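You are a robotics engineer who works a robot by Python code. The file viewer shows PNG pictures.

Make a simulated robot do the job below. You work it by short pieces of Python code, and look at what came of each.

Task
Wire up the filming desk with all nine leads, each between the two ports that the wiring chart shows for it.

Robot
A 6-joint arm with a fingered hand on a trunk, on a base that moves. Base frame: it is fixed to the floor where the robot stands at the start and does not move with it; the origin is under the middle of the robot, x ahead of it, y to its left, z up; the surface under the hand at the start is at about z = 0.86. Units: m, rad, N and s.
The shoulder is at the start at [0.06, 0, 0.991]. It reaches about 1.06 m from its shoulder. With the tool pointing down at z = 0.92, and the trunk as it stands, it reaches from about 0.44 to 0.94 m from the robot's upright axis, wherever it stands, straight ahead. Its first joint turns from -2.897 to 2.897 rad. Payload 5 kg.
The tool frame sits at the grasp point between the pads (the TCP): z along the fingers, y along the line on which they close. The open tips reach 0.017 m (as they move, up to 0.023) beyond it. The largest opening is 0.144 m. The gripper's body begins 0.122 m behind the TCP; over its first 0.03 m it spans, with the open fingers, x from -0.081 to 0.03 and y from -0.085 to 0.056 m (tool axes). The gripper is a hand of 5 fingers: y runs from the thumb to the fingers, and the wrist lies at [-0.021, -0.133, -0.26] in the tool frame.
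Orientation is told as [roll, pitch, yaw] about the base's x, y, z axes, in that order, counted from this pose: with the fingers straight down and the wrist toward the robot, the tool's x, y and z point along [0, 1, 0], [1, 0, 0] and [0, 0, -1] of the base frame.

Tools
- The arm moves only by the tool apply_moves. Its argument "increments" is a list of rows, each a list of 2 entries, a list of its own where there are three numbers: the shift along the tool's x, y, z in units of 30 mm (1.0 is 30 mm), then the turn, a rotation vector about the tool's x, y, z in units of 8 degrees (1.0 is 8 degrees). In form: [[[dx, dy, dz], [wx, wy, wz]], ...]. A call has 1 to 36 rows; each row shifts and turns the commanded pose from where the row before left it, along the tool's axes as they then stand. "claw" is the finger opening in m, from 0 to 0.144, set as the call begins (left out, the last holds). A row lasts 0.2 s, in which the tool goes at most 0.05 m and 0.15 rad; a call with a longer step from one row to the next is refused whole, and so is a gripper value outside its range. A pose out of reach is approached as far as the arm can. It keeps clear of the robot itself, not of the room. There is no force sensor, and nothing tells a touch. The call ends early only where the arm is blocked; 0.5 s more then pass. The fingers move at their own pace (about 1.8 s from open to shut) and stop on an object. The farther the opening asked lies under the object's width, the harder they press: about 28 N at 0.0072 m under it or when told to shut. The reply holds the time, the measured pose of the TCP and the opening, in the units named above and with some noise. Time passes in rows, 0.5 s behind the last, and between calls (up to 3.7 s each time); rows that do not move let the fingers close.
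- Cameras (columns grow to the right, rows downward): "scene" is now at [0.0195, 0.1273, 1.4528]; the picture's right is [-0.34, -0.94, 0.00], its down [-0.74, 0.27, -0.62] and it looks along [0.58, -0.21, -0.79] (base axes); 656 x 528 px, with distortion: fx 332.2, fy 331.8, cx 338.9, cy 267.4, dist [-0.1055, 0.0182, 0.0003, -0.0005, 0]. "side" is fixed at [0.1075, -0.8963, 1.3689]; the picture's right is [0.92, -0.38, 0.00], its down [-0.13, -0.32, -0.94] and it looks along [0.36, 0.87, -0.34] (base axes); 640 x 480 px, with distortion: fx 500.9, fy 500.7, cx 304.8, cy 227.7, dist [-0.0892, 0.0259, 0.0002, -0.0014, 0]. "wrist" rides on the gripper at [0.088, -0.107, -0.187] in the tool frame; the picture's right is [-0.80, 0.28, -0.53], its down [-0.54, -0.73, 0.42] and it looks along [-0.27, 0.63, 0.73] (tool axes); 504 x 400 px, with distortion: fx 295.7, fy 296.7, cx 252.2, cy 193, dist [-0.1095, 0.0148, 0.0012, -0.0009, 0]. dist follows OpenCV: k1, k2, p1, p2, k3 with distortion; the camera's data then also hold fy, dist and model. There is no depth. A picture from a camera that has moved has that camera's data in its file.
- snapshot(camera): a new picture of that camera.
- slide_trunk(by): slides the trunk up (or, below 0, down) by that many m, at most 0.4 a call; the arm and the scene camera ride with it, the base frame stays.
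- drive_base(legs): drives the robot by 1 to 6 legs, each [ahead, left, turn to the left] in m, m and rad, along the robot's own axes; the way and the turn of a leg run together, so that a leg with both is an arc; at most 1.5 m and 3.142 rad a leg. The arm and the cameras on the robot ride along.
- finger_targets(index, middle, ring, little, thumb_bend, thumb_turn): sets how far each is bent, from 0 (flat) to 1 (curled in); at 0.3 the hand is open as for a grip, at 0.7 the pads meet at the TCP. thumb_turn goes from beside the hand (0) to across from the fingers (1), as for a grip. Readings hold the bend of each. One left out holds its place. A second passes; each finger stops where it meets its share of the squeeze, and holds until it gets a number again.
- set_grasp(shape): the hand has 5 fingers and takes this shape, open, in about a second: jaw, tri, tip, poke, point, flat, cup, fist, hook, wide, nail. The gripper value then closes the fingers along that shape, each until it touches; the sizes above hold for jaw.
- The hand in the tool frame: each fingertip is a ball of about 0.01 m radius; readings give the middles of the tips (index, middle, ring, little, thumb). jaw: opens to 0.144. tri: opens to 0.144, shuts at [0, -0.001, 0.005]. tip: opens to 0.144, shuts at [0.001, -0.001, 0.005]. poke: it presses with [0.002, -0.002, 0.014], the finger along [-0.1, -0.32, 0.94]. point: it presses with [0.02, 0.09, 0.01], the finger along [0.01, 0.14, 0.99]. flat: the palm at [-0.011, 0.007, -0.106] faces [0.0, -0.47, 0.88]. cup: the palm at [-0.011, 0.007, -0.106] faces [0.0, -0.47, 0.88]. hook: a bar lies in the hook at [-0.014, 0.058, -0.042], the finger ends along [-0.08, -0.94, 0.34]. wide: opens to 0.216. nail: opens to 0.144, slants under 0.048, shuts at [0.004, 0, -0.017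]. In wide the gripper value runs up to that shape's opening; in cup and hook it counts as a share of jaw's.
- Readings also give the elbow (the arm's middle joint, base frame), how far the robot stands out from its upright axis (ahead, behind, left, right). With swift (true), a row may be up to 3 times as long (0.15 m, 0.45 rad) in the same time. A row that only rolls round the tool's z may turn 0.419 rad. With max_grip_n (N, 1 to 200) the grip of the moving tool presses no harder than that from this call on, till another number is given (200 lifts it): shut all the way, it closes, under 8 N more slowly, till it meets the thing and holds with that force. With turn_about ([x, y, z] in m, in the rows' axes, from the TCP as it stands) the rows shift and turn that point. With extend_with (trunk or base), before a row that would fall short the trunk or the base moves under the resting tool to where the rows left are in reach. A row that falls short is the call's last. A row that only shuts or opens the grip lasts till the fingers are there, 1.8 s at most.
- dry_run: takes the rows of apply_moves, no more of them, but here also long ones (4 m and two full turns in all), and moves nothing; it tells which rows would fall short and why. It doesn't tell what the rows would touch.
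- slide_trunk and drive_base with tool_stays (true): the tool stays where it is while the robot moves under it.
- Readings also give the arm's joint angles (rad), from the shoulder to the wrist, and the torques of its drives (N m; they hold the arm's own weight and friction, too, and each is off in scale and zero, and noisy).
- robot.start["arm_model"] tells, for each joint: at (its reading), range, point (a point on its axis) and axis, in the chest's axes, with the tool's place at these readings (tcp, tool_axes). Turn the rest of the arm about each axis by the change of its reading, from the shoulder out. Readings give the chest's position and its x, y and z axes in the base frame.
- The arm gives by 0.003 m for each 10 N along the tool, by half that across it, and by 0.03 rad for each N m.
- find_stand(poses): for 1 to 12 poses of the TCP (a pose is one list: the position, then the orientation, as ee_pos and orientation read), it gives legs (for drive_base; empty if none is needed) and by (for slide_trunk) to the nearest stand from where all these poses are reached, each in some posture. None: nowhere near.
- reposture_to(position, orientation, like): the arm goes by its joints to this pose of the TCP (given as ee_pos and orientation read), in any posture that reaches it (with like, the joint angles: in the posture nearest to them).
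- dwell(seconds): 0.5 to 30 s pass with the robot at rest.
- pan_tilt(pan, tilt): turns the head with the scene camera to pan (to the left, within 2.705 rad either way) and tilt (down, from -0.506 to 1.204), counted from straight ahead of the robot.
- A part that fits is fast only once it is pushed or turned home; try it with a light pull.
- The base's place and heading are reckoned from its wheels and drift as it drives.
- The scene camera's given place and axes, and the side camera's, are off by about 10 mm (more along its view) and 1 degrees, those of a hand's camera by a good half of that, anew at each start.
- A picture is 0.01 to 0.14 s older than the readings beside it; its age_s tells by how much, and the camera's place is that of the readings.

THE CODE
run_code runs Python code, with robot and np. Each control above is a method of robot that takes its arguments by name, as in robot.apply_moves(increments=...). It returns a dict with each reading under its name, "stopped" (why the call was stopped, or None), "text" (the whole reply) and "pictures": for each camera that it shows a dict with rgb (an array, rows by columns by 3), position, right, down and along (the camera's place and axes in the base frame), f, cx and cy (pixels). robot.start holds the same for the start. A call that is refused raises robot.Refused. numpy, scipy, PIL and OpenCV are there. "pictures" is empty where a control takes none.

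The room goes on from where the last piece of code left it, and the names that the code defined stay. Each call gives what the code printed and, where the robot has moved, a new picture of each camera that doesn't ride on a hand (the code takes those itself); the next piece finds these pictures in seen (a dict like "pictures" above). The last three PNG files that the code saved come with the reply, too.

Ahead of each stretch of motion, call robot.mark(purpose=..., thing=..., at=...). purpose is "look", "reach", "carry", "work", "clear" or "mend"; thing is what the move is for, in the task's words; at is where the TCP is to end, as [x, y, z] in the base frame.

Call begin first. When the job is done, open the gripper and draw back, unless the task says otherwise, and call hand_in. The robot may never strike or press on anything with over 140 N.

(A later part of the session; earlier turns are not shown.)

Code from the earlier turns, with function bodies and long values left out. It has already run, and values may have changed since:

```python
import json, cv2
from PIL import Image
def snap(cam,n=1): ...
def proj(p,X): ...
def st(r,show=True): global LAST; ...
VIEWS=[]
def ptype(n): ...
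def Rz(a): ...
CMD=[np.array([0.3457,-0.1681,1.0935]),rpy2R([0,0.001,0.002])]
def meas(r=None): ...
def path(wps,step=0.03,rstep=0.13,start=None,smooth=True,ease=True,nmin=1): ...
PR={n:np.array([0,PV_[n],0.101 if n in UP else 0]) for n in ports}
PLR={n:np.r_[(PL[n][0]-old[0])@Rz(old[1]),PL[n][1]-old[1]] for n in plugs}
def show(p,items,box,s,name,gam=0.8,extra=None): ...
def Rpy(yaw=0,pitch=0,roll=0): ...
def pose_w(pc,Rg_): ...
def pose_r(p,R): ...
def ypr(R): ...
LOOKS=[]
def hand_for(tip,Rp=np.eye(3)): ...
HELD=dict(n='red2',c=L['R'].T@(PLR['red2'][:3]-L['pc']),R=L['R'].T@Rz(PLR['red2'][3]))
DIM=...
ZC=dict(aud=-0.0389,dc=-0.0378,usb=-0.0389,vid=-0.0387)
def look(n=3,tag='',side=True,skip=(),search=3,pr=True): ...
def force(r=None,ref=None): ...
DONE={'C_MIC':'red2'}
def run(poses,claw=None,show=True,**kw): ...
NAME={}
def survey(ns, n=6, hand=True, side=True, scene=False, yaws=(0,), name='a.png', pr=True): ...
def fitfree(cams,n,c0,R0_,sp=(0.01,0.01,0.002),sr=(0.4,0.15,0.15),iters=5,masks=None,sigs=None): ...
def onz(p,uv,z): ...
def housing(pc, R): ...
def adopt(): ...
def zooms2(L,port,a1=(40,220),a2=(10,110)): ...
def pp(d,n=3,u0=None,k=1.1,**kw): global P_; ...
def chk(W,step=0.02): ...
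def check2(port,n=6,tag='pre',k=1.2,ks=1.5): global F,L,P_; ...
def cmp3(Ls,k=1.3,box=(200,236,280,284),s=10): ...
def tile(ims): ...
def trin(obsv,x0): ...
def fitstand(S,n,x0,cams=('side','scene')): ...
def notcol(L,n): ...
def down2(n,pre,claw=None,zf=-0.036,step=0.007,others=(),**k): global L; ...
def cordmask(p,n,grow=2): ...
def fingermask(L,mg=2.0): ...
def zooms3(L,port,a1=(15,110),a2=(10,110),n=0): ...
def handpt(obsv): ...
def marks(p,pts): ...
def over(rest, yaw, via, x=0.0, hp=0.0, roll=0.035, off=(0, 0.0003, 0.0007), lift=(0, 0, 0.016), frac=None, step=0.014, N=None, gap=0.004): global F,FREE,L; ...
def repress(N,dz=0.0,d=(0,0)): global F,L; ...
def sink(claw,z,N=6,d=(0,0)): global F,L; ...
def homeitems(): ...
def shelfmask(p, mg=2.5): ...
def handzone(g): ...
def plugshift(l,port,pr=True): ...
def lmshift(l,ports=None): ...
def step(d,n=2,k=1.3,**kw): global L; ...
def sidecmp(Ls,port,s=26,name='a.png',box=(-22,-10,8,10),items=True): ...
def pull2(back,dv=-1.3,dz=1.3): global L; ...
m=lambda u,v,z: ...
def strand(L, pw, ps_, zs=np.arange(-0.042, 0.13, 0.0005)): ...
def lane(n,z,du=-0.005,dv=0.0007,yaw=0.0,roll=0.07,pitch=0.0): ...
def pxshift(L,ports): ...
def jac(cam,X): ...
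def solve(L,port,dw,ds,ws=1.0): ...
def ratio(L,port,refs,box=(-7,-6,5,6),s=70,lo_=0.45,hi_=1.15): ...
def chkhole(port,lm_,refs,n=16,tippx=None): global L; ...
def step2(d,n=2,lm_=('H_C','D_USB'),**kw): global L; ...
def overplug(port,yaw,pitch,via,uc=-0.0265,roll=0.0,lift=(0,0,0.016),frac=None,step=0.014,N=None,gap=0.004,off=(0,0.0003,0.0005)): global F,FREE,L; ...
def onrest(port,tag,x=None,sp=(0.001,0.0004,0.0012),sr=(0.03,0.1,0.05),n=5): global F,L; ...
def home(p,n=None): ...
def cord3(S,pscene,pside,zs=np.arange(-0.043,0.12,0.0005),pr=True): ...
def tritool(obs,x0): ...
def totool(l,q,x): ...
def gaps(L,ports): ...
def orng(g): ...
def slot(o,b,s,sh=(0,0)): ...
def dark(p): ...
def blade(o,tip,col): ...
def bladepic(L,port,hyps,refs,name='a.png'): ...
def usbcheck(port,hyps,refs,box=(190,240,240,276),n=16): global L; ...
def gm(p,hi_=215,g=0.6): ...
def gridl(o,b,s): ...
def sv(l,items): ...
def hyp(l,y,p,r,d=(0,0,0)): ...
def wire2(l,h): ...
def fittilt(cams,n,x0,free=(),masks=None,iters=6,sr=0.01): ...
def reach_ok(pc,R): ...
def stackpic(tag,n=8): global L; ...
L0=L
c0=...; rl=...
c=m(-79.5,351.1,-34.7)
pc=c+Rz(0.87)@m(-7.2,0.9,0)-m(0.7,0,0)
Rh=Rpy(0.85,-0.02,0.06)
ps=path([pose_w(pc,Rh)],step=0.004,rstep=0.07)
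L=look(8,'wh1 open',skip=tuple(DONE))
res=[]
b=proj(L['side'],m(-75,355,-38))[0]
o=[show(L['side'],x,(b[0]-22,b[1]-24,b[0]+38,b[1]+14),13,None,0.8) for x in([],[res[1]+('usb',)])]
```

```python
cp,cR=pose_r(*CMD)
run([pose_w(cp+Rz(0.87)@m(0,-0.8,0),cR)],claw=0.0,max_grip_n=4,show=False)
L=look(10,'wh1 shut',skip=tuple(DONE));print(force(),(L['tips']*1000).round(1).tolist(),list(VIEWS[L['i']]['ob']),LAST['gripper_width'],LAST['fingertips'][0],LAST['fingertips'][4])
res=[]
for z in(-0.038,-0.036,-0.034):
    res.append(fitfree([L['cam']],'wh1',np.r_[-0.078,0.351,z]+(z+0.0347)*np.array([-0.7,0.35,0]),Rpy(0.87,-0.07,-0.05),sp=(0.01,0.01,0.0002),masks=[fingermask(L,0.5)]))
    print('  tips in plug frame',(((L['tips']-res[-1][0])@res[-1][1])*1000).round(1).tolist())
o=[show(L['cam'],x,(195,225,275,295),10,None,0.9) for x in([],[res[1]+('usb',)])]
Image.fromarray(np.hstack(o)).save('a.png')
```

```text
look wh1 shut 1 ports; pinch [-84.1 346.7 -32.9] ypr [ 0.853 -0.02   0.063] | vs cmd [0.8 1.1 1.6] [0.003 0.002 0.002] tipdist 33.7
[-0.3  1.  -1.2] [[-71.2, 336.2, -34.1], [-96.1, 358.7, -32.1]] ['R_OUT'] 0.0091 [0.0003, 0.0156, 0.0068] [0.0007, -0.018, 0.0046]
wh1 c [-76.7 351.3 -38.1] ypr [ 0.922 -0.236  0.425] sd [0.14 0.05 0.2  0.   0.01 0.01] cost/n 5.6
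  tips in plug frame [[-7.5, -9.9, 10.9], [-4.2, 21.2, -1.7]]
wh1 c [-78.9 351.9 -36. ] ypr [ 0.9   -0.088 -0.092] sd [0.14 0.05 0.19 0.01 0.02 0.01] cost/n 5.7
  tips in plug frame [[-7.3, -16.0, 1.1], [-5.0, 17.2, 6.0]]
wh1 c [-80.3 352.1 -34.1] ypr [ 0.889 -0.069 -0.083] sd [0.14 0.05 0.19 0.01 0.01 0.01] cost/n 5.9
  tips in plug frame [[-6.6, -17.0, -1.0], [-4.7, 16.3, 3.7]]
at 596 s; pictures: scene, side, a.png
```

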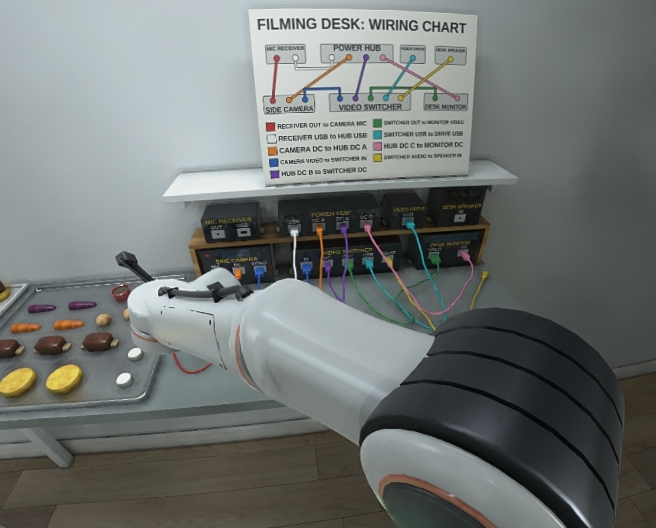

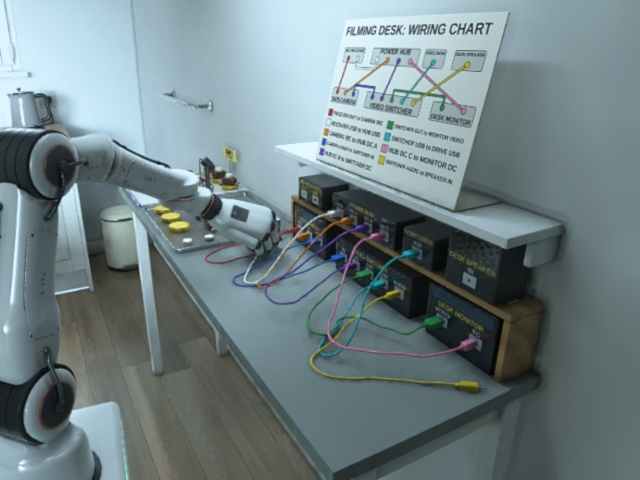

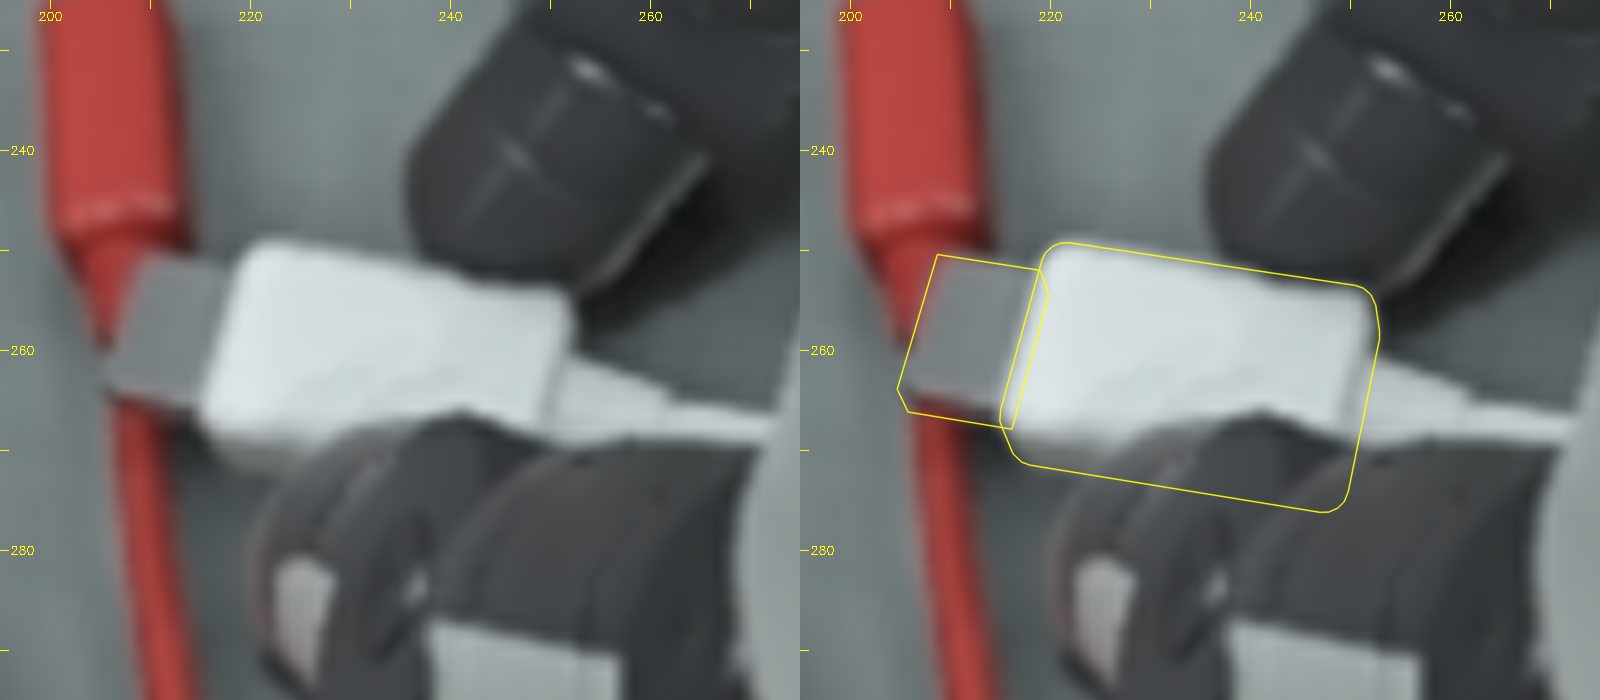

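```python
ks=[(i,l.get('tag')) for i,l in enumerate(LOOKS)] if isinstance(LOOKS,list) else list(LOOKS.keys())
print(type(LOOKS),len(ks));print(list(L.keys()))
for i,t in ks[-62:]:
    l=LOOKS[i];print(i,t,round(np.linalg.norm(l['tips'][0]-l['tips'][1])*1000,1),l['r']['fingertips'][0],l['r']['fingertips'][4],(l['pc']*1000).round(0),ypr(l['R']).round(2))
```

```text
<class 'list'> 407
['cam', 'pc', 'R', 'tips', 'r', 'cmd', 'tag', 'i', 'side']
345 bl2 push 36.2 [0.0001, 0.0191, 0.0061] [-0.0021, -0.017, 0.0045] [-16. 102.   1.] [-0.09 -0.06  0.02]
346 bl2 pull 35.8 [0.0012, 0.0185, 0.0059] [0.0, -0.0172, 0.0041] [-17. 101.   0.] [-0.08 -0.06  0.02]
347 wh2 nail wide 160.8 [-0.0005, 0.0793, 0.0047] [-0.0007, -0.0815, 0.0027] [-87. 226.  25.] [0.23 0.45 0.09]
348 wh hover 160.8 [-0.0005, 0.0793, 0.0047] [-0.0007, -0.0815, 0.0027] [-87. 226.  25.] [0.23 0.45 0.09]
349 wh down 89.1 [0.0012, 0.0431, 0.0057] [0.0008, -0.046, 0.0035] [-80. 223. -18.] [0.23 0.45 0.08]
350 wh slide 93.9 [-0.0001, 0.0471, 0.0063] [0.0012, -0.0467, 0.0035] [-78. 192. -30.] [0.24 0.45 0.1 ]
351 wh slide 94.8 [-0.0001, 0.0471, 0.0063] [0.0011, -0.0477, 0.0037] [-80. 200. -32.] [0.22 0.46 0.05]
352 wh slide 75.8 [0.0002, 0.0359, -0.012] [0.0013, -0.0398, -0.0146] [-81. 184. -33.] [0.21 0.46 0.04]
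353 wh slide 97.6 [-0.0002, 0.048, 0.0054] [0.0005, -0.0496, 0.0036] [-79. 173. -32.] [0.22 0.46 0.05]
354 wh2 nail hover 50.3 [0.0044, 0.0224, -0.016] [0.0033, -0.0278, -0.018] [-76. 200. -43.] [0.16 0.45 0.09]
355 wh2 nail down 49.1 [0.0027, 0.024, -0.0164] [0.0032, -0.0251, -0.018] [-79. 200. -55.] [0.11 0.45 0.08]
356 wh2 nail shut 34.5 [0.0038, 0.0156, -0.0146] [0.0026, -0.0187, -0.0179] [-79. 200. -57.] [0.1  0.45 0.08]
357 wh2 over wh1 34.5 [0.0032, 0.0157, -0.0154] [0.0026, -0.0187, -0.0179] [-78. 266. -44.] [0.22 0.45 0.09]
358 wh2 over wh1 34.5 [0.0032, 0.0157, -0.0154] [0.0026, -0.0187, -0.0179] [-78. 266. -44.] [0.22 0.45 0.09]
359 wh2 on wh1 35.1 [0.0032, 0.0157, -0.0154] [0.003, -0.0192, -0.0193] [-80. 269. -47.] [0.22 0.45 0.09]
360 wh2 let go 50.3 [0.0029, 0.0239, -0.0153] [0.0029, -0.0263, -0.0185] [-79. 267. -48.] [0.22 0.45 0.09]
361 wh2 risen 68.0 [0.0024, 0.0325, -0.0156] [0.0016, -0.0354, -0.0182] [-82. 232.  16.] [0.17 0.24 0.06]
362 wh2 tip wide 161.7 [0.0005, 0.0805, 0.0037] [0.0013, -0.0812, 0.0031] [-82. 232.  16.] [0.17 0.24 0.06]
363 wh2 lane 31.9 [0.0015, 0.015, 0.0065] [0.0002, -0.0167, 0.0033] [-82. 274. -11.] [ 0.13 -0.04  0.03]
364 wh2 tip open 47.1 [0.0008, 0.0218, 0.006] [0.0007, -0.0253, 0.0043] [-84. 267. -29.] [ 0.13 -0.04  0.03]
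365 wh2 tip shut 30.9 [0.0005, 0.0135, 0.0058] [0.0, -0.0173, 0.0032] [-84. 267. -31.] [ 0.15 -0.04  0.03]
366 wh2 pre 30.6 [0.0005, 0.0135, 0.0058] [-0.0002, -0.017, 0.0036] [-35. 120. 100.] [-0.01 -0.06  0.04]
367 wh2 pre 30.6 [0.0005, 0.0135, 0.0058] [-0.0002, -0.017, 0.0036] [-35. 120. 100.] [-0.01 -0.06  0.04]
368 wh2 pre 30.6 [0.0005, 0.0135, 0.0058] [-0.0002, -0.017, 0.0036] [-35. 120. 100.] [-0.01 -0.06  0.04]
369 wh2 feed 30.6 [0.0005, 0.0135, 0.0058] [-0.0002, -0.017, 0.0036] [-31. 120.  98.] [-0.02 -0.06  0.04]
370 wh2 zoom 30.6 [0.0005, 0.0135, 0.0058] [-0.0002, -0.017, 0.0036] [-31. 120.  98.] [-0.02 -0.06  0.04]
371 wh2 push 31.4 [0.0026, 0.0134, 0.0067] [-0.0013, -0.0177, 0.0047] [-28. 121.  99.] [-0.01 -0.06  0.04]
372 wh2 feed 31.9 [0.0026, 0.0134, 0.0067] [0.0, -0.0183, 0.0041] [-29. 120.  99.] [-0.02 -0.06  0.04]
373 wh2 zoom 31.9 [0.0026, 0.0134, 0.0067] [0.0, -0.0183, 0.0041] [-29. 120.  99.] [-0.02 -0.06  0.04]
374 wh2 zoom2 31.9 [0.0026, 0.0134, 0.0067] [0.0, -0.0183, 0.0041] [-29. 120.  99.] [-0.02 -0.06  0.04]
375 wh2 feed 31.6 [0.0026, 0.0134, 0.0067] [0.0007, -0.018, 0.004] [-30. 120. 101.] [-0.   -0.05 -0.03]
376 wh2 zoom 31.6 [0.0026, 0.0134, 0.0067] [0.0007, -0.018, 0.004] [-30. 120. 101.] [-0.   -0.05 -0.03]
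377 wh2 zoom2 31.6 [0.0026, 0.0134, 0.0067] [0.0007, -0.018, 0.004] [-30. 120. 101.] [-0.   -0.05 -0.03]
378 wh2 feed 31.3 [0.0026, 0.0134, 0.0067] [0.0019, -0.0178, 0.0042] [-31. 119.  97.] [ 0.06 -0.04 -0.04]
379 wh2 zoom 31.3 [0.0026, 0.0134, 0.0067] [0.0019, -0.0178, 0.0042] [-31. 119.  97.] [ 0.06 -0.04 -0.04]
380 wh2 feed 31.3 [0.0026, 0.0134, 0.0067] [0.0019, -0.0178, 0.0042] [-30. 121.  98.] [ 0.06 -0.04 -0.04]
381 wh2 zoom 31.3 [0.0026, 0.0134, 0.0067] [0.0019, -0.0178, 0.0042] [-30. 121.  98.] [ 0.06 -0.04 -0.04]
382 wh2 push 31.5 [0.0026, 0.0134, 0.0067] [0.0008, -0.0179, 0.004] [-28. 121. 100.] [ 0.06 -0.04 -0.04]
383 wh2 push 31.5 [0.0016, 0.0141, 0.0063] [-0.0003, -0.0173, 0.0042] [-24. 121.  99.] [ 0.06 -0.04 -0.04]
384 wh2 push 31.3 [0.0016, 0.0141, 0.0067] [-0.0002, -0.017, 0.0038] [-19. 121.  99.] [ 0.05 -0.04 -0.04]
385 wh2 push 32.4 [0.0003, 0.0153, 0.0058] [-0.0002, -0.017, 0.0038] [-19. 121.  99.] [ 0.05 -0.04 -0.04]
386 wh2 pull 32.0 [0.0008, 0.0144, 0.0053] [-0.0004, -0.0176, 0.0049] [-21. 120.  99.] [ 0.06 -0.04 -0.04]
387 survey 32.0 [0.0008, 0.0144, 0.0053] [-0.0004, -0.0176, 0.0049] [-21. 120.  99.] [ 0.06 -0.04 -0.04]
388 survey 32.0 [0.0008, 0.0144, 0.0053] [-0.0004, -0.0176, 0.0049] [-21. 120.  99.] [ 0.06 -0.04 -0.04]
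389 wh1 hover 49.2 [0.001, 0.0241, 0.0064] [0.0001, -0.025, 0.0038] [-100.  262.   10.] [0.44 0.09 0.03]
390 wh1 open 44.8 [0.0002, 0.021, 0.0045] [-0.0003, -0.0238, 0.0041] [-78. 268. -32.] [0.47 0.12 0.03]
391 wh1 open 44.7 [-0.0001, 0.022, 0.0056] [0.0005, -0.0227, 0.0048] [-76. 267. -33.] [0.5  0.14 0.08]
392 wh1 shut 33.2 [0.0005, 0.016, 0.0074] [0.001, -0.0171, 0.0049] [-76. 267. -33.] [0.5  0.14 0.08]
393 wh1 drawn 33.2 [0.0014, 0.0161, 0.0053] [0.001, -0.0171, 0.0049] [-116.  273.  -33.] [0.62 0.14 0.08]
394 wh1 lifted 32.8 [0.0014, 0.0161, 0.0053] [-0.0006, -0.0166, 0.0057] [-119.  274.  -22.] [0.63 0.14 0.08]
395 wh1 over red1 32.5 [0.0014, 0.0161, 0.0053] [0.0006, -0.0164, 0.0052] [-72. 354. -19.] [-0.09  0.    0.06]
396 wh1 on red1 33.1 [0.0014, 0.0161, 0.0053] [0.0019, -0.017, 0.0049] [-58. 357. -22.] [-0.2  -0.02  0.05]
397 wh1 sunk 33.1 [0.0014, 0.0161, 0.0053] [0.0019, -0.017, 0.0049] [-58. 357. -24.] [-0.2  -0.02  0.05]
398 wh1 sunk 38.4 [0.0015, 0.0186, 0.0063] [0.0028, -0.0198, 0.0051] [-57. 357. -30.] [-0.2  -0.02  0.05]
399 wh1 swung 38.4 [0.0015, 0.0186, 0.0063] [0.0028, -0.0198, 0.0051] [-57. 357. -30.] [-0.2  -0.02  0.05]
400 survey 38.4 [0.0015, 0.0186, 0.0063] [0.0028, -0.0198, 0.0051] [-57. 357. -30.] [-0.2  -0.02  0.05]
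401 wh1 moved 35.6 [0.0007, 0.0163, 0.0062] [0.0009, -0.0193, 0.0051] [-112.  343.  -28.] [ 0.29 -0.    0.04]
402 survey 35.6 [0.0007, 0.0163, 0.0062] [0.0009, -0.0193, 0.0051] [-113.  343.  -28.] [ 0.29 -0.    0.04]
403 wh1 open 46.5 [0.0008, 0.0224, 0.0058] [0.0002, -0.0241, 0.0052] [-88. 352. -28.] [ 0.63  0.   -0.1 ]
404 wh1 open 48.5 [0.0007, 0.0244, 0.0058] [0.0002, -0.0241, 0.0052] [-84. 349. -30.] [ 0.79 -0.02 -0.03]
405 wh1 open 47.9 [0.0004, 0.0228, 0.0046] [0.0003, -0.0251, 0.004] [-84. 347. -33.] [ 0.86 -0.02  0.06]
406 wh1 shut 33.7 [0.0003, 0.0156, 0.0068] [0.0007, -0.018, 0.0046] [-84. 347. -33.] [ 0.85 -0.02  0.06]
at 596 s; pictures: none, as the robot has not moved
```

```python
o=[]
for i in(365,366,392,394,397,406):
    l=LOOKS[i];x=show(l['cam'],[],(200,232,268,284),8,None,0.9);cv2.putText(x,str(i)+l['tag'],(200,400),0,0.8,(0,255,0),2);o.append(x)
Image.fromarray(np.vstack([np.hstack(o[:3]),np.hstack(o[3:])])).save('a.png')
for i in(365,392,406):
    l=LOOKS[i]
    for dz in(-0.001,-0.003,-0.006):
        c0=l['pc']+l['R']@np.array([0.006,0,dz])
        try:
            c,R=fitfree([l['cam']],'wh1',c0,l['R']@Rpy(0.03,-0.02,-0.05),sp=(0.01,0.01,0.0002),masks=[fingermask(l,0.5)])
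            print('   ',i,dz,'in hand',((c-l['pc'])@l['R']*1000).round(1),ypr(l['R'].T@R).round(3),'tips',(((l['tips']-c)@R)*1000).round(1).tolist())
        except Exception as ex: print(ex)
```

```text
wh1 c [-75.7 267.7 -31.7] ypr [ 0.155  0.071 -0.085] sd [0.12 0.11 0.18 0.01 0.01 0.01] cost/n 4.8
    365 -0.001 in hand [ 8.2 -0.9 -1. ] [ 0.001  0.107 -0.112] tips [[-8.2, -13.6, -0.8], [-8.7, 17.2, 2.4]]
wh1 c [-74.5 266.6 -33.7] ypr [ 0.148  0.083 -0.099] sd [0.11 0.11 0.18 0.01 0.01 0.01] cost/n 4.7
    365 -0.003 in hand [ 9.2 -2.2 -3. ] [-0.006  0.119 -0.126] tips [[-9.3, -12.6, 1.0], [-9.9, 18.1, 4.6]]
wh1 c [-73.  265.1 -36.6] ypr [ 0.154  0.074 -0.11 ] sd [0.12 0.11 0.19 0.01 0.01 0.01] cost/n 4.9
    365 -0.006 in hand [10.3 -4.1 -5.9] [ 0.     0.11  -0.137] tips [[-10.8, -11.1, 3.9], [-11.3, 19.6, 7.9]]
wh1 c [-71.5 272.4 -34.9] ypr [ 0.509 -0.009  0.038] sd [0.1  0.08 0.19 0.01 0.02 0.01] cost/n 6.7
    392 -0.001 in hand [ 7.1  2.5 -1.1] [ 0.026 -0.143 -0.048] tips [[-6.4, -19.5, 0.6], [-5.1, 13.6, 2.3]]
wh1 c [-70.6 271.8 -36.9] ypr [ 0.513 -0.017  0.029] sd [0.09 0.08 0.19 0.01 0.02 0.01] cost/n 6.5
    392 -0.003 in hand [ 7.9  1.3 -2.9] [ 0.031 -0.151 -0.058] tips [[-6.9, -18.4, 2.4], [-5.5, 14.7, 4.4]]
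wh1 c [-69.2 270.8 -39.9] ypr [ 0.511 -0.008  0.01 ] sd [0.09 0.08 0.19 0.01 0.02 0.01] cost/n 6.2
    392 -0.006 in hand [ 9.  -0.4 -5.6] [ 0.028 -0.142 -0.077] tips [[-7.6, -16.9, 5.0], [-6.2, 16.2, 7.6]]
wh1 c [-80.4 352.1 -33.9] ypr [ 0.889 -0.07  -0.08 ] sd [0.14 0.05 0.2  0.01 0.01 0.01] cost/n 6.0
    406 -0.001 in hand [ 6.4  0.7 -1.2] [ 0.039 -0.048 -0.143] tips [[-6.5, -17.1, -1.2], [-4.6, 16.2, 3.5]]
wh1 c [-79.1 351.9 -35.9] ypr [ 0.897 -0.084 -0.091] sd [0.14 0.05 0.19 0.01 0.02 0.01] cost/n 5.7
    406 -0.003 in hand [ 7.2 -0.5 -3. ] [ 0.047 -0.061 -0.154] tips [[-7.2, -16.1, 0.9], [-5.0, 17.1, 5.8]]
wh1 c [-77.  351.7 -38.8] ypr [ 0.907 -0.101 -0.106] sd [0.14 0.05 0.2  0.01 0.02 0.01] cost/n 5.5
    406 -0.006 in hand [ 8.3 -2.4 -5.9] [ 0.059 -0.077 -0.168] tips [[-8.1, -14.7, 4.0], [-5.5, 18.4, 9.3]]
at 596 s; pictures: a.png
```

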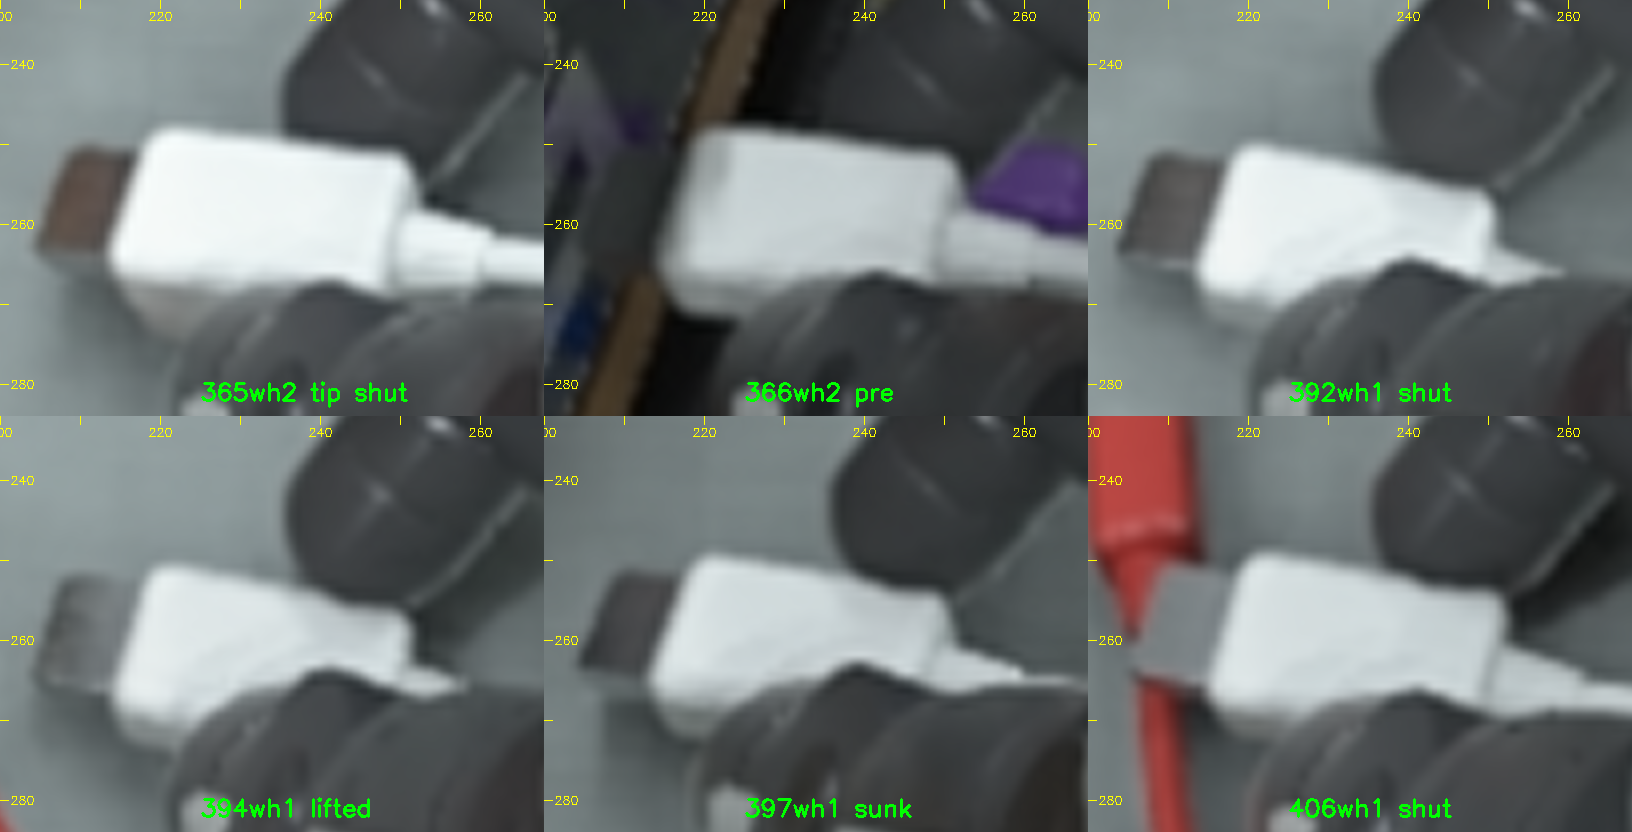

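```python
REFS=[dict(side=snap('side',16))]
c,R=fitfree([L['cam']],'wh1',L['pc']+L['R']@m(6.9,0,-2.2),L['R']@Rpy(0.04,-0.055,-0.145),sp=(0.01,0.01,0.0002),masks=[fingermask(L,0.5)])
F=dict(c=c,R=R,d=np.array(DIM['usb']));HELD['n']='wh1';adopt()
cp,cR=pose_r(*CMD)
pt,Rt=hand_for(PR['R_USB']+[-0.005,0,0],Rpy(0.025,-0.012,-0.012));print(pt*1000,ypr(Rt))
robot.mark(purpose='carry',thing=NAME['wh1']+' to the receiver USB port',at=pose_w(pt,Rt)[0].tolist())
run([pose_w(cp+m(0,0,3),cR),pose_w(cp+m(-1,0,8),cR),pose_w(cp+m(-4,-1,16),Rz(-0.02)@cR),pose_w(cp+m(-7,-2,23),Rz(-0.04)@cR)],claw=0.0,max_grip_n=18,show=False)
def inhand(tag,n=8,dzs=(-0.001,-0.003)):
    global L
    L=look(n,tag,skip=tuple(DONE));print(force(),LAST['gripper_width'],LAST['fingertips'][0],LAST['fingertips'][4]);out=[]
    for dz in dzs:
        c0=L['pc']+L['R']@np.r_[HELD['c'][:2],dz]
        c,R=fitfree([L['cam']],HELD['n'],c0,L['R']@HELD['R'],sp=(0.01,0.01,0.0002),masks=[fingermask(L,0.5)]);out.append((c,R))
        print('   in hand',((c-L['pc'])@L['R']*1000).round(1),ypr(L['R'].T@R).round(3),'tips',(((L['tips']-c)@R)*1000).round(1).tolist())
    o=[show(l['cam'],x,(195,225,275,295),10,None,0.9) for l,x in((L,[]),(L,[out[-1]+(ptype(HELD['n']),)]))]
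    Image.fromarray(np.hstack(o)).save('a.png');return out
IH=inhand('wh1 lifted')
```

```text
wh1 c [-79.6 352.  -35.1] ypr [ 0.893 -0.076 -0.089] sd [0.14 0.05 0.19 0.01 0.02 0.01] cost/n 5.8
in hand [ 6.9 -0.1 -2.3] [ 0.043 -0.053 -0.152]
[-34.4416 231.2496 103.2951] [-0.0101  0.0466  0.1379]
look wh1 lifted 2 ports; pinch [-89.9 344.3  -8.8] ypr [ 0.82  -0.019  0.063] | vs cmd [2.1 0.6 2.7] [0.01  0.003 0.002] tipdist 32.8
[ 1.8  2.6 -2.1] 0.0064 [0.0008, 0.0148, 0.0061] [0.0007, -0.018, 0.0046]
wh1 c [-86.7 350.   -9.7] ypr [ 0.863 -0.052 -0.085] sd [0.14 0.06 0.2  0.01 0.02 0.01] cost/n 7.9
   in hand [ 6.3  1.5 -1.2] [ 0.045 -0.03  -0.147] tips [[-6.5, -17.2, -0.5], [-4.4, 15.3, 3.3]]
wh1 c [-85.4 349.8 -11.7] ypr [ 0.876 -0.078 -0.091] sd [0.14 0.06 0.19 0.01 0.02 0.01] cost/n 7.8
   in hand [ 7.   0.3 -3.1] [ 0.06  -0.055 -0.153] tips [[-7.2, -16.2, 1.7], [-4.7, 16.3, 5.6]]
at 597 s; pictures: scene, side, a.png
```

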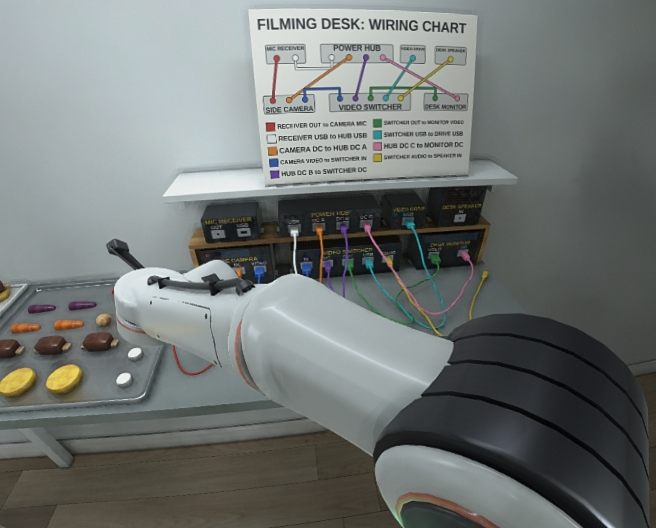

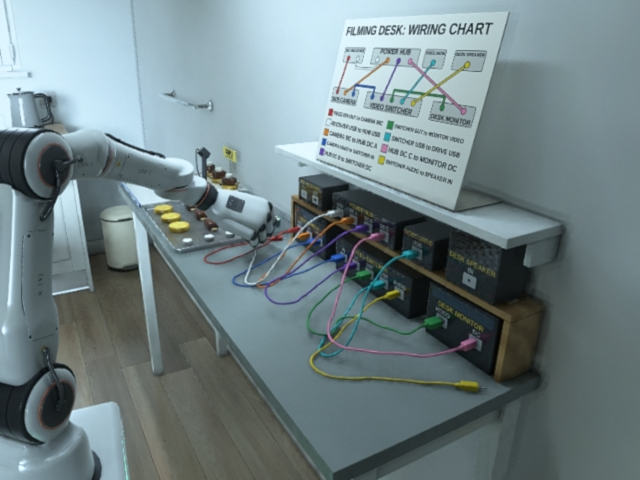

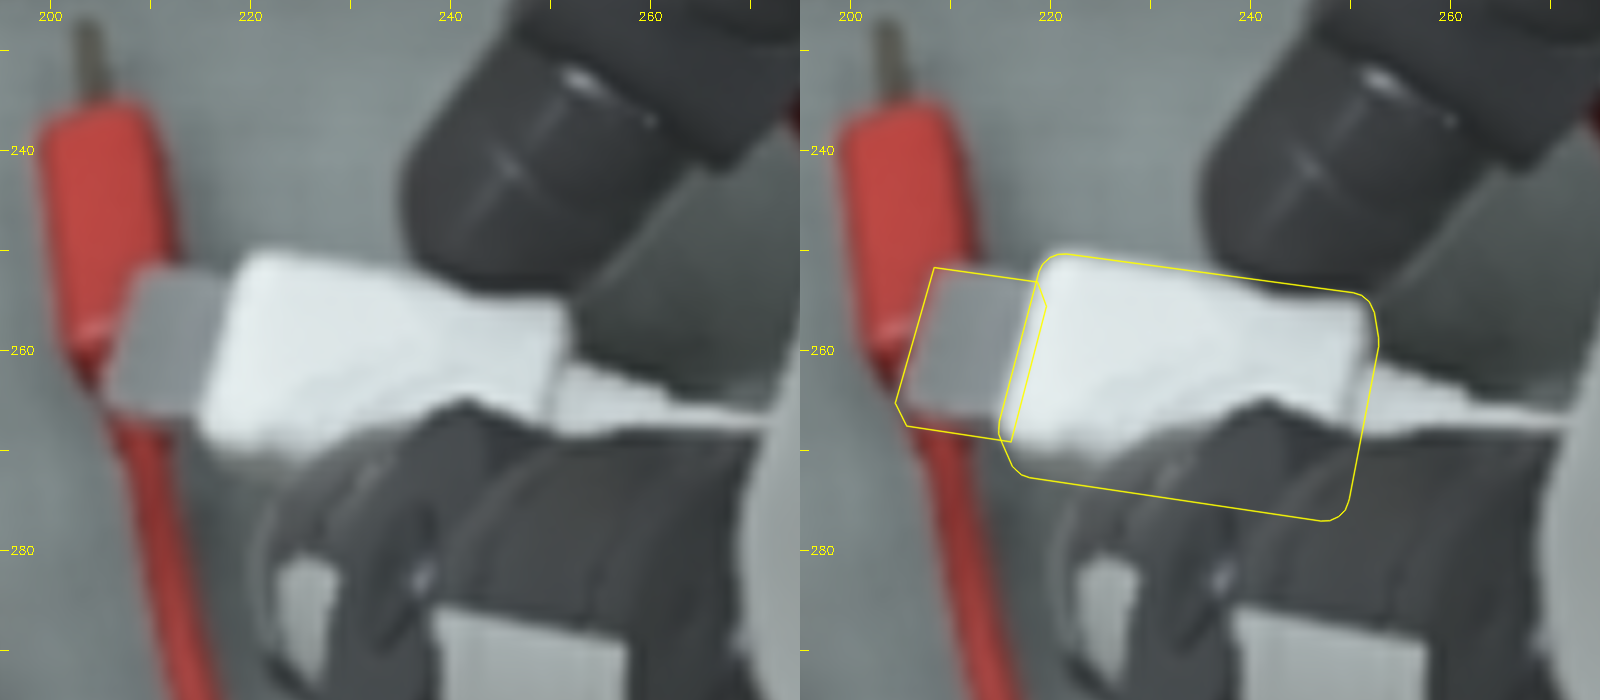

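```python
camrel=(L['cam']['position']-L['pc'])@L['R'];print(camrel*1000)
def vis(pc,R,port):
    c=pc+R@camrel;X=PR[port]+[0,0,0.003];out=[]
    for z in(0.197,0.213):
        t=(z-X[2])/(c[2]-X[2]);out.append((-0.042-(X[0]+t*(c[0]-X[0])))*1000)
    return np.round(out,1),(c*1000).round(0)
for R_ in(Rpy(-0.02,0.047,0.138),Rpy(-0.02,0.02,0.138),Rpy(-0.02,0.02,0.08),Rpy(0,0,0),Rpy(-0.02,0.01,0.03),Rpy(0.06,-0.04,-0.04)):
    for u in(-0.0345,-0.029):print(ypr(R_).round(2),u,vis(np.r_[u,0.232,0.104],R_,'R_USB'),housing(np.r_[u,0.232,0.104],R_),housing(np.r_[-0.02,0.232,0.104],R_))
```

```text
[-58.8782 120.3693 196.0648]
[-0.02  0.05  0.14] -0.0345 (array([-6.4, -0.3]), array([-82., 325., 317.])) 108.9 104.7
[-0.02  0.05  0.14] -0.029 (array([-8.8, -3.1]), array([-76., 325., 317.])) 107.1 104.7
[-0.02  0.02  0.14] -0.0345 (array([-3.7,  2.9]), array([-87., 325., 316.])) 109.8 104.8
[-0.02  0.02  0.14] -0.029 (array([-6.1,  0.1]), array([-82., 325., 316.])) 107.7 104.8
[-0.02  0.02  0.08] -0.0345 (array([-2.7,  4.1]), array([-87., 337., 310.])) 104.3 99.1
[-0.02  0.02  0.08] -0.029 (array([-5.2,  1.2]), array([-82., 337., 310.])) 102.1 99.1
[0. 0. 0.] -0.0345 (array([2.3, 9.9]), array([-93., 352., 300.])) 97.8 91.4
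[0. 0. 0.] -0.029 (array([-0.3,  6.9]), array([-88., 352., 300.])) 95.2 91.4
[-0.02  0.01  0.03] -0.0345 (array([-0.6,  6.5]), array([-89., 348., 304.])) 99.5 93.7
[-0.02  0.01  0.03] -0.029 (array([-3.2,  3.5]), array([-84., 348., 304.])) 97.1 93.7
[ 0.06 -0.04 -0.04] -0.0345 (array([11.5, 20.7]), array([-109.,  356.,  293.])) 100.3 91.8
[ 0.06 -0.04 -0.04] -0.029 (array([ 8.8, 17.6]), array([-103.,  356.,  293.])) 97.0 91.8
at 597 s; pictures: none, as the robot has not moved
```

```python
S=survey((),n=12);L=S
def plugmask(p,c,R,typ,mg=2.0):
    d=DIM[typ];X=c+np.array([[x,y*d[1]/2,z*d[2]/2] for x in(-d[0]/2-0.008,d[0]/2) for y in(-1,1) for z in(-1,1)]+[[d[0]/2+d[3],y*d[4]/2,z*d[5]/2] for y in(-1,1) for z in(-1,1)])@R.T
    h=cv2.convexHull(proj(p,X).astype(np.float32))
    return lambda g:np.array([cv2.pointPolygonTest(h,(float(a),float(b)),True)>-mg for a,b in g.reshape(-1,2)]).reshape(g.shape[:-1])
x=IH[1]+('usb',)
for l,mk in((LOOKS[405],plugmask(LOOKS[405]['cam'],m(-77.6,350.1,-35.3),Rpy(0.887,-0.07,-0.05),'usb')),(L,plugmask(L['cam'],*x))):
    r_=fittilt([l['cam'],L['side']],'red1',[-0.0425,0.359,-0.36,0.0],masks=[mk,lambda g:g[...,0]<272.5])
PLR['red1']=np.r_[r_[0][0][:2],ZC['aud'],ypr(r_[0][1])[0]]
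it=[(PLR['red1'][:3],Rz(PLR['red1'][3]),'aud'),x]
b=proj(L['side'],m(-60,355,-30))[0]
Image.fromarray(np.hstack([show(L['cam'],it,(180,215,260,295),10,None,0.9),show(L['side'],it,(b[0]-20,b[1]-22,b[0]+20,b[1]+18),20,None,0.8)[:800]])).save('a.png')
```

```text
[-41.2 360.3] [-0.32   0.031  0.001] [] sd [0.007 0.019 0.009] cost/n 1.75
[-41.3 362.3] [-0.295 -0.082 -0.   ] [] sd [0.009 0.028 0.01 ] cost/n 1.9
at 597 s; pictures: a.png
```

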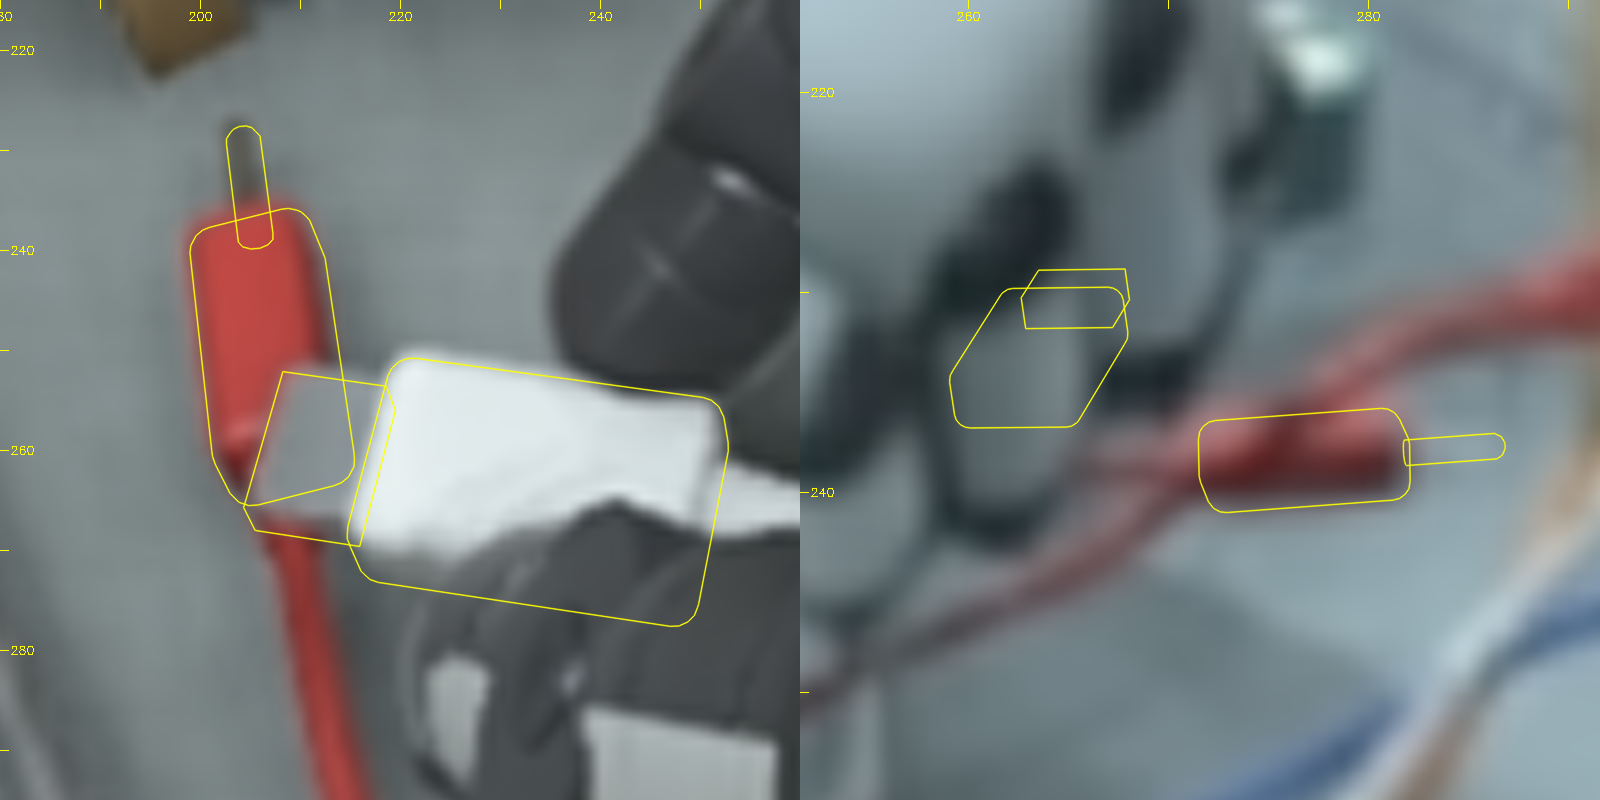

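```python
PLR['red1']=np.r_[m(-42.2,360.3,-38.9),-0.32]
L=LOOKS[407];c,R=IH[1];F=dict(c=c,R=R,d=np.array(DIM['usb']));adopt()
over('red1',-0.02,[m(-72,354,-13)],x=-0.004,hp=-0.035,roll=0.03,off=(0,0.0,0.0),lift=(0.002,0.001,0.0),frac=[0.6],step=0.012,gap=0.002)
stackpic('wh1 above red1')
```

```text
in hand [ 7.   0.3 -3.1] [ 0.06  -0.055 -0.153]
rows 13 camera gap 55.8
look wh1 over red1 2 ports; pinch [-45.  360.  -21.6] ypr [-0.072 -0.037  0.029] | vs cmd [ 1.  -1.2  2.3] [ 0.008 -0.002 -0.001] tipdist 32.9
fit c [-38.2 360.  -23.9] ypr [-0.02  -0.065 -0.136] TIP [-15.6 359.6 -22.4] d [-0.2  0.1  0.5] [-0.003  0.029 -0.011] [-0.2 -0.2 -0.1] cost 144.0 sd [0.2  0.25 0.42 0.01 0.02 0.02]
held plug in rest frame [ 3.9  1.  15. ] tips [[1.8, -16.4, 17.5], [-6.4, 15.4, 16.2]] contact z -28.7
look wh1 above red1 2 ports; pinch [-45.  360.  -21.6] ypr [-0.072 -0.037  0.029] | vs cmd [ 1.  -1.2  2.3] [ 0.008 -0.002 -0.001] tipdist 32.9
[0. 0. 0.] [[-45.7, 344.2, -21.4], [-43.4, 377.0, -22.7]] 0.0063 [0.0008, 0.0148, 0.0061] [-0.0008, -0.018, 0.0051]
at 602 s; pictures: scene, side, b.png, a.png
```

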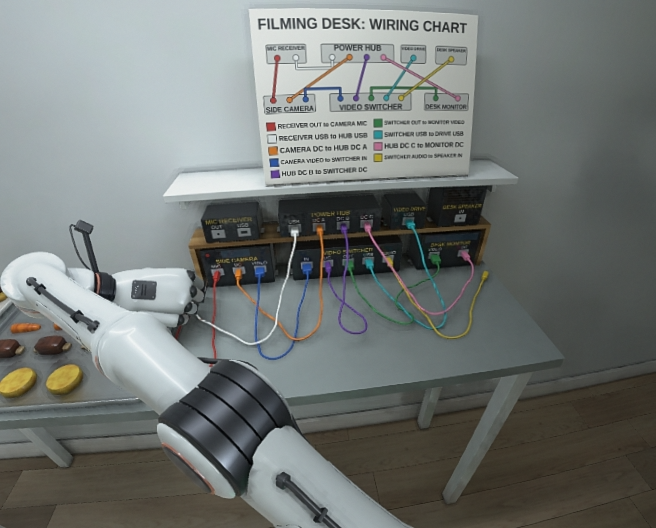

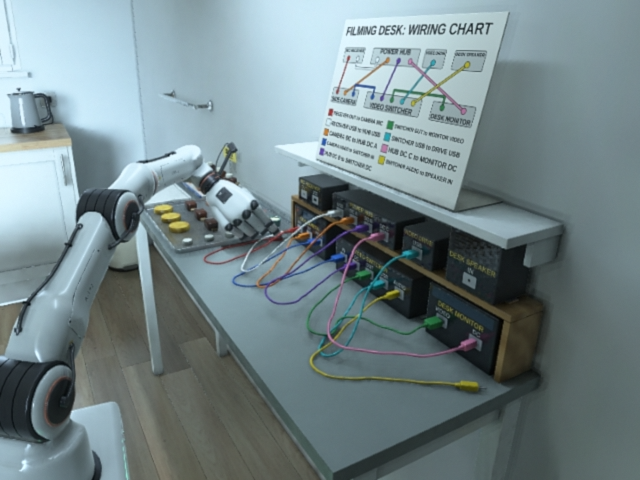

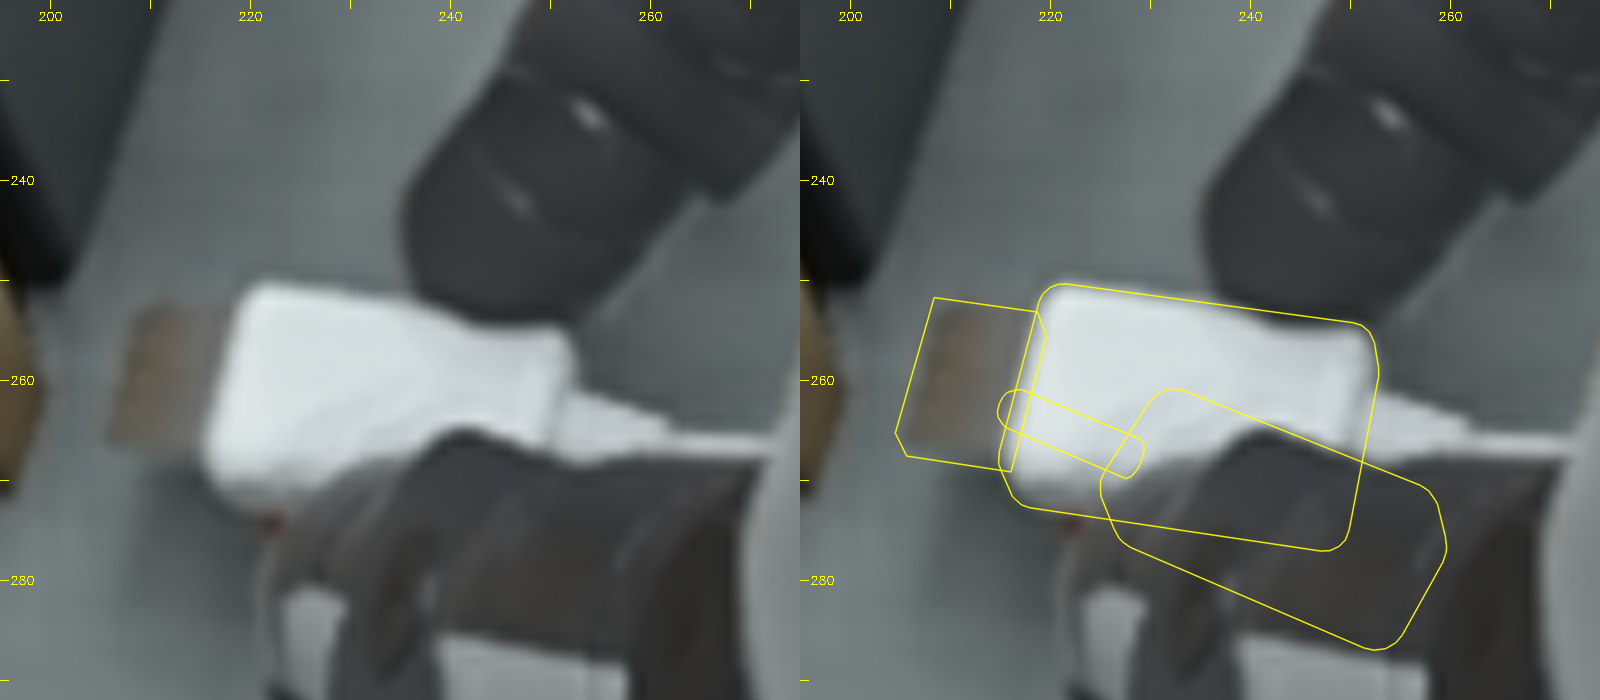

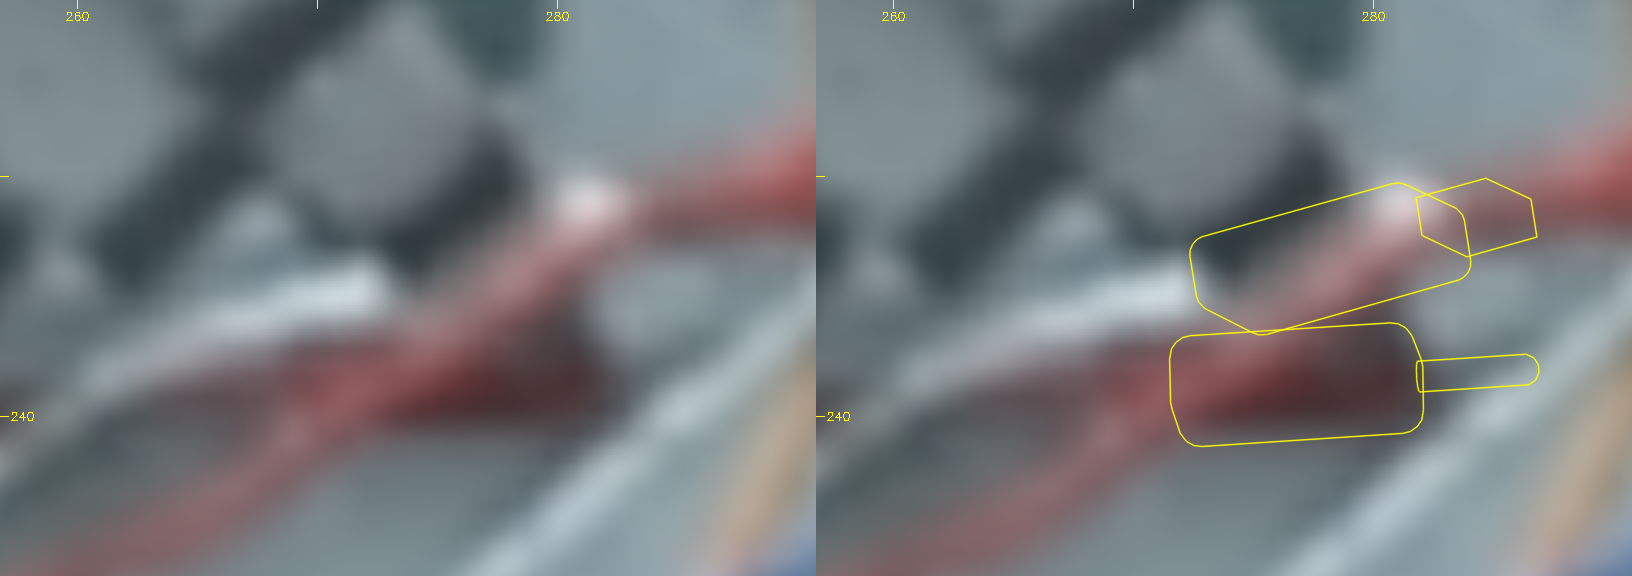

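```python
PLR['red1']=np.r_[m(-40.6,361,-38.9),-0.32]
cp,cR=pose_r(*CMD);print(cp*1000)
p1=np.r_[cp[:2]+[0.001,0.001],-0.029]
run([pose_w((cp+p1)/2,cR),pose_w(p1,cR)],show=False)
print(force(),LAST['gripper_width'],LAST['fingertips'][0],LAST['fingertips'][4],(pose_r(*meas())[0]*1000).round(1))
run([pose_w(p1+m(0,0,-z),cR) for z in(1,2,3)],claw=0.0,max_grip_n=1,show=False)
print((pose_r(*meas())[0]*1000).round(1))
IH=inhand('wh1 sunk',dzs=(0.0,-0.002))
print((L['tips']*1000).round(1).tolist())
```

```text
[-46.0236 361.2218 -23.8866]
[ 0.9 -0.4 -4.8] 0.0067 [0.0004, 0.0153, 0.0072] [0.0004, -0.0166, 0.0049] [-44.3 362.3 -23.9]
[-45.2 362.2 -25.5]
look wh1 sunk 2 ports; pinch [-45.7 361.7 -25.7] ypr [-0.071 -0.041  0.031] | vs cmd [-0.6 -0.5  6.3] [ 0.01  -0.006  0.001] tipdist 32.4
[-1.1  0.8 -4.8] 0.0066 [0.0004, 0.0153, 0.0072] [0.0006, -0.017, 0.0049]
wh1 c [-38.8 361.6 -25.5] ypr [-0.059  0.004  0.016] sd [0.09 0.13 0.19 0.01 0.01 0.01] cost/n 4.8
   in hand [6.9 0.4 0. ] [ 0.01   0.045 -0.015] tips [[-6.2, -16.7, -0.9], [-5.5, 15.6, -0.5]]
wh1 c [-38.  360.3 -27.4] ypr [-0.055 -0.001  0.008] sd [0.09 0.13 0.18 0.01 0.01 0.01] cost/n 4.6
   in hand [ 7.7 -0.9 -2. ] [ 0.014  0.04  -0.023] tips [[-7.1, -15.5, 0.9], [-6.3, 16.9, 1.6]]
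[[-45.9, 345.3, -26.7], [-43.3, 377.5, -25.7]]
at 604 s; pictures: scene, side, a.png
```

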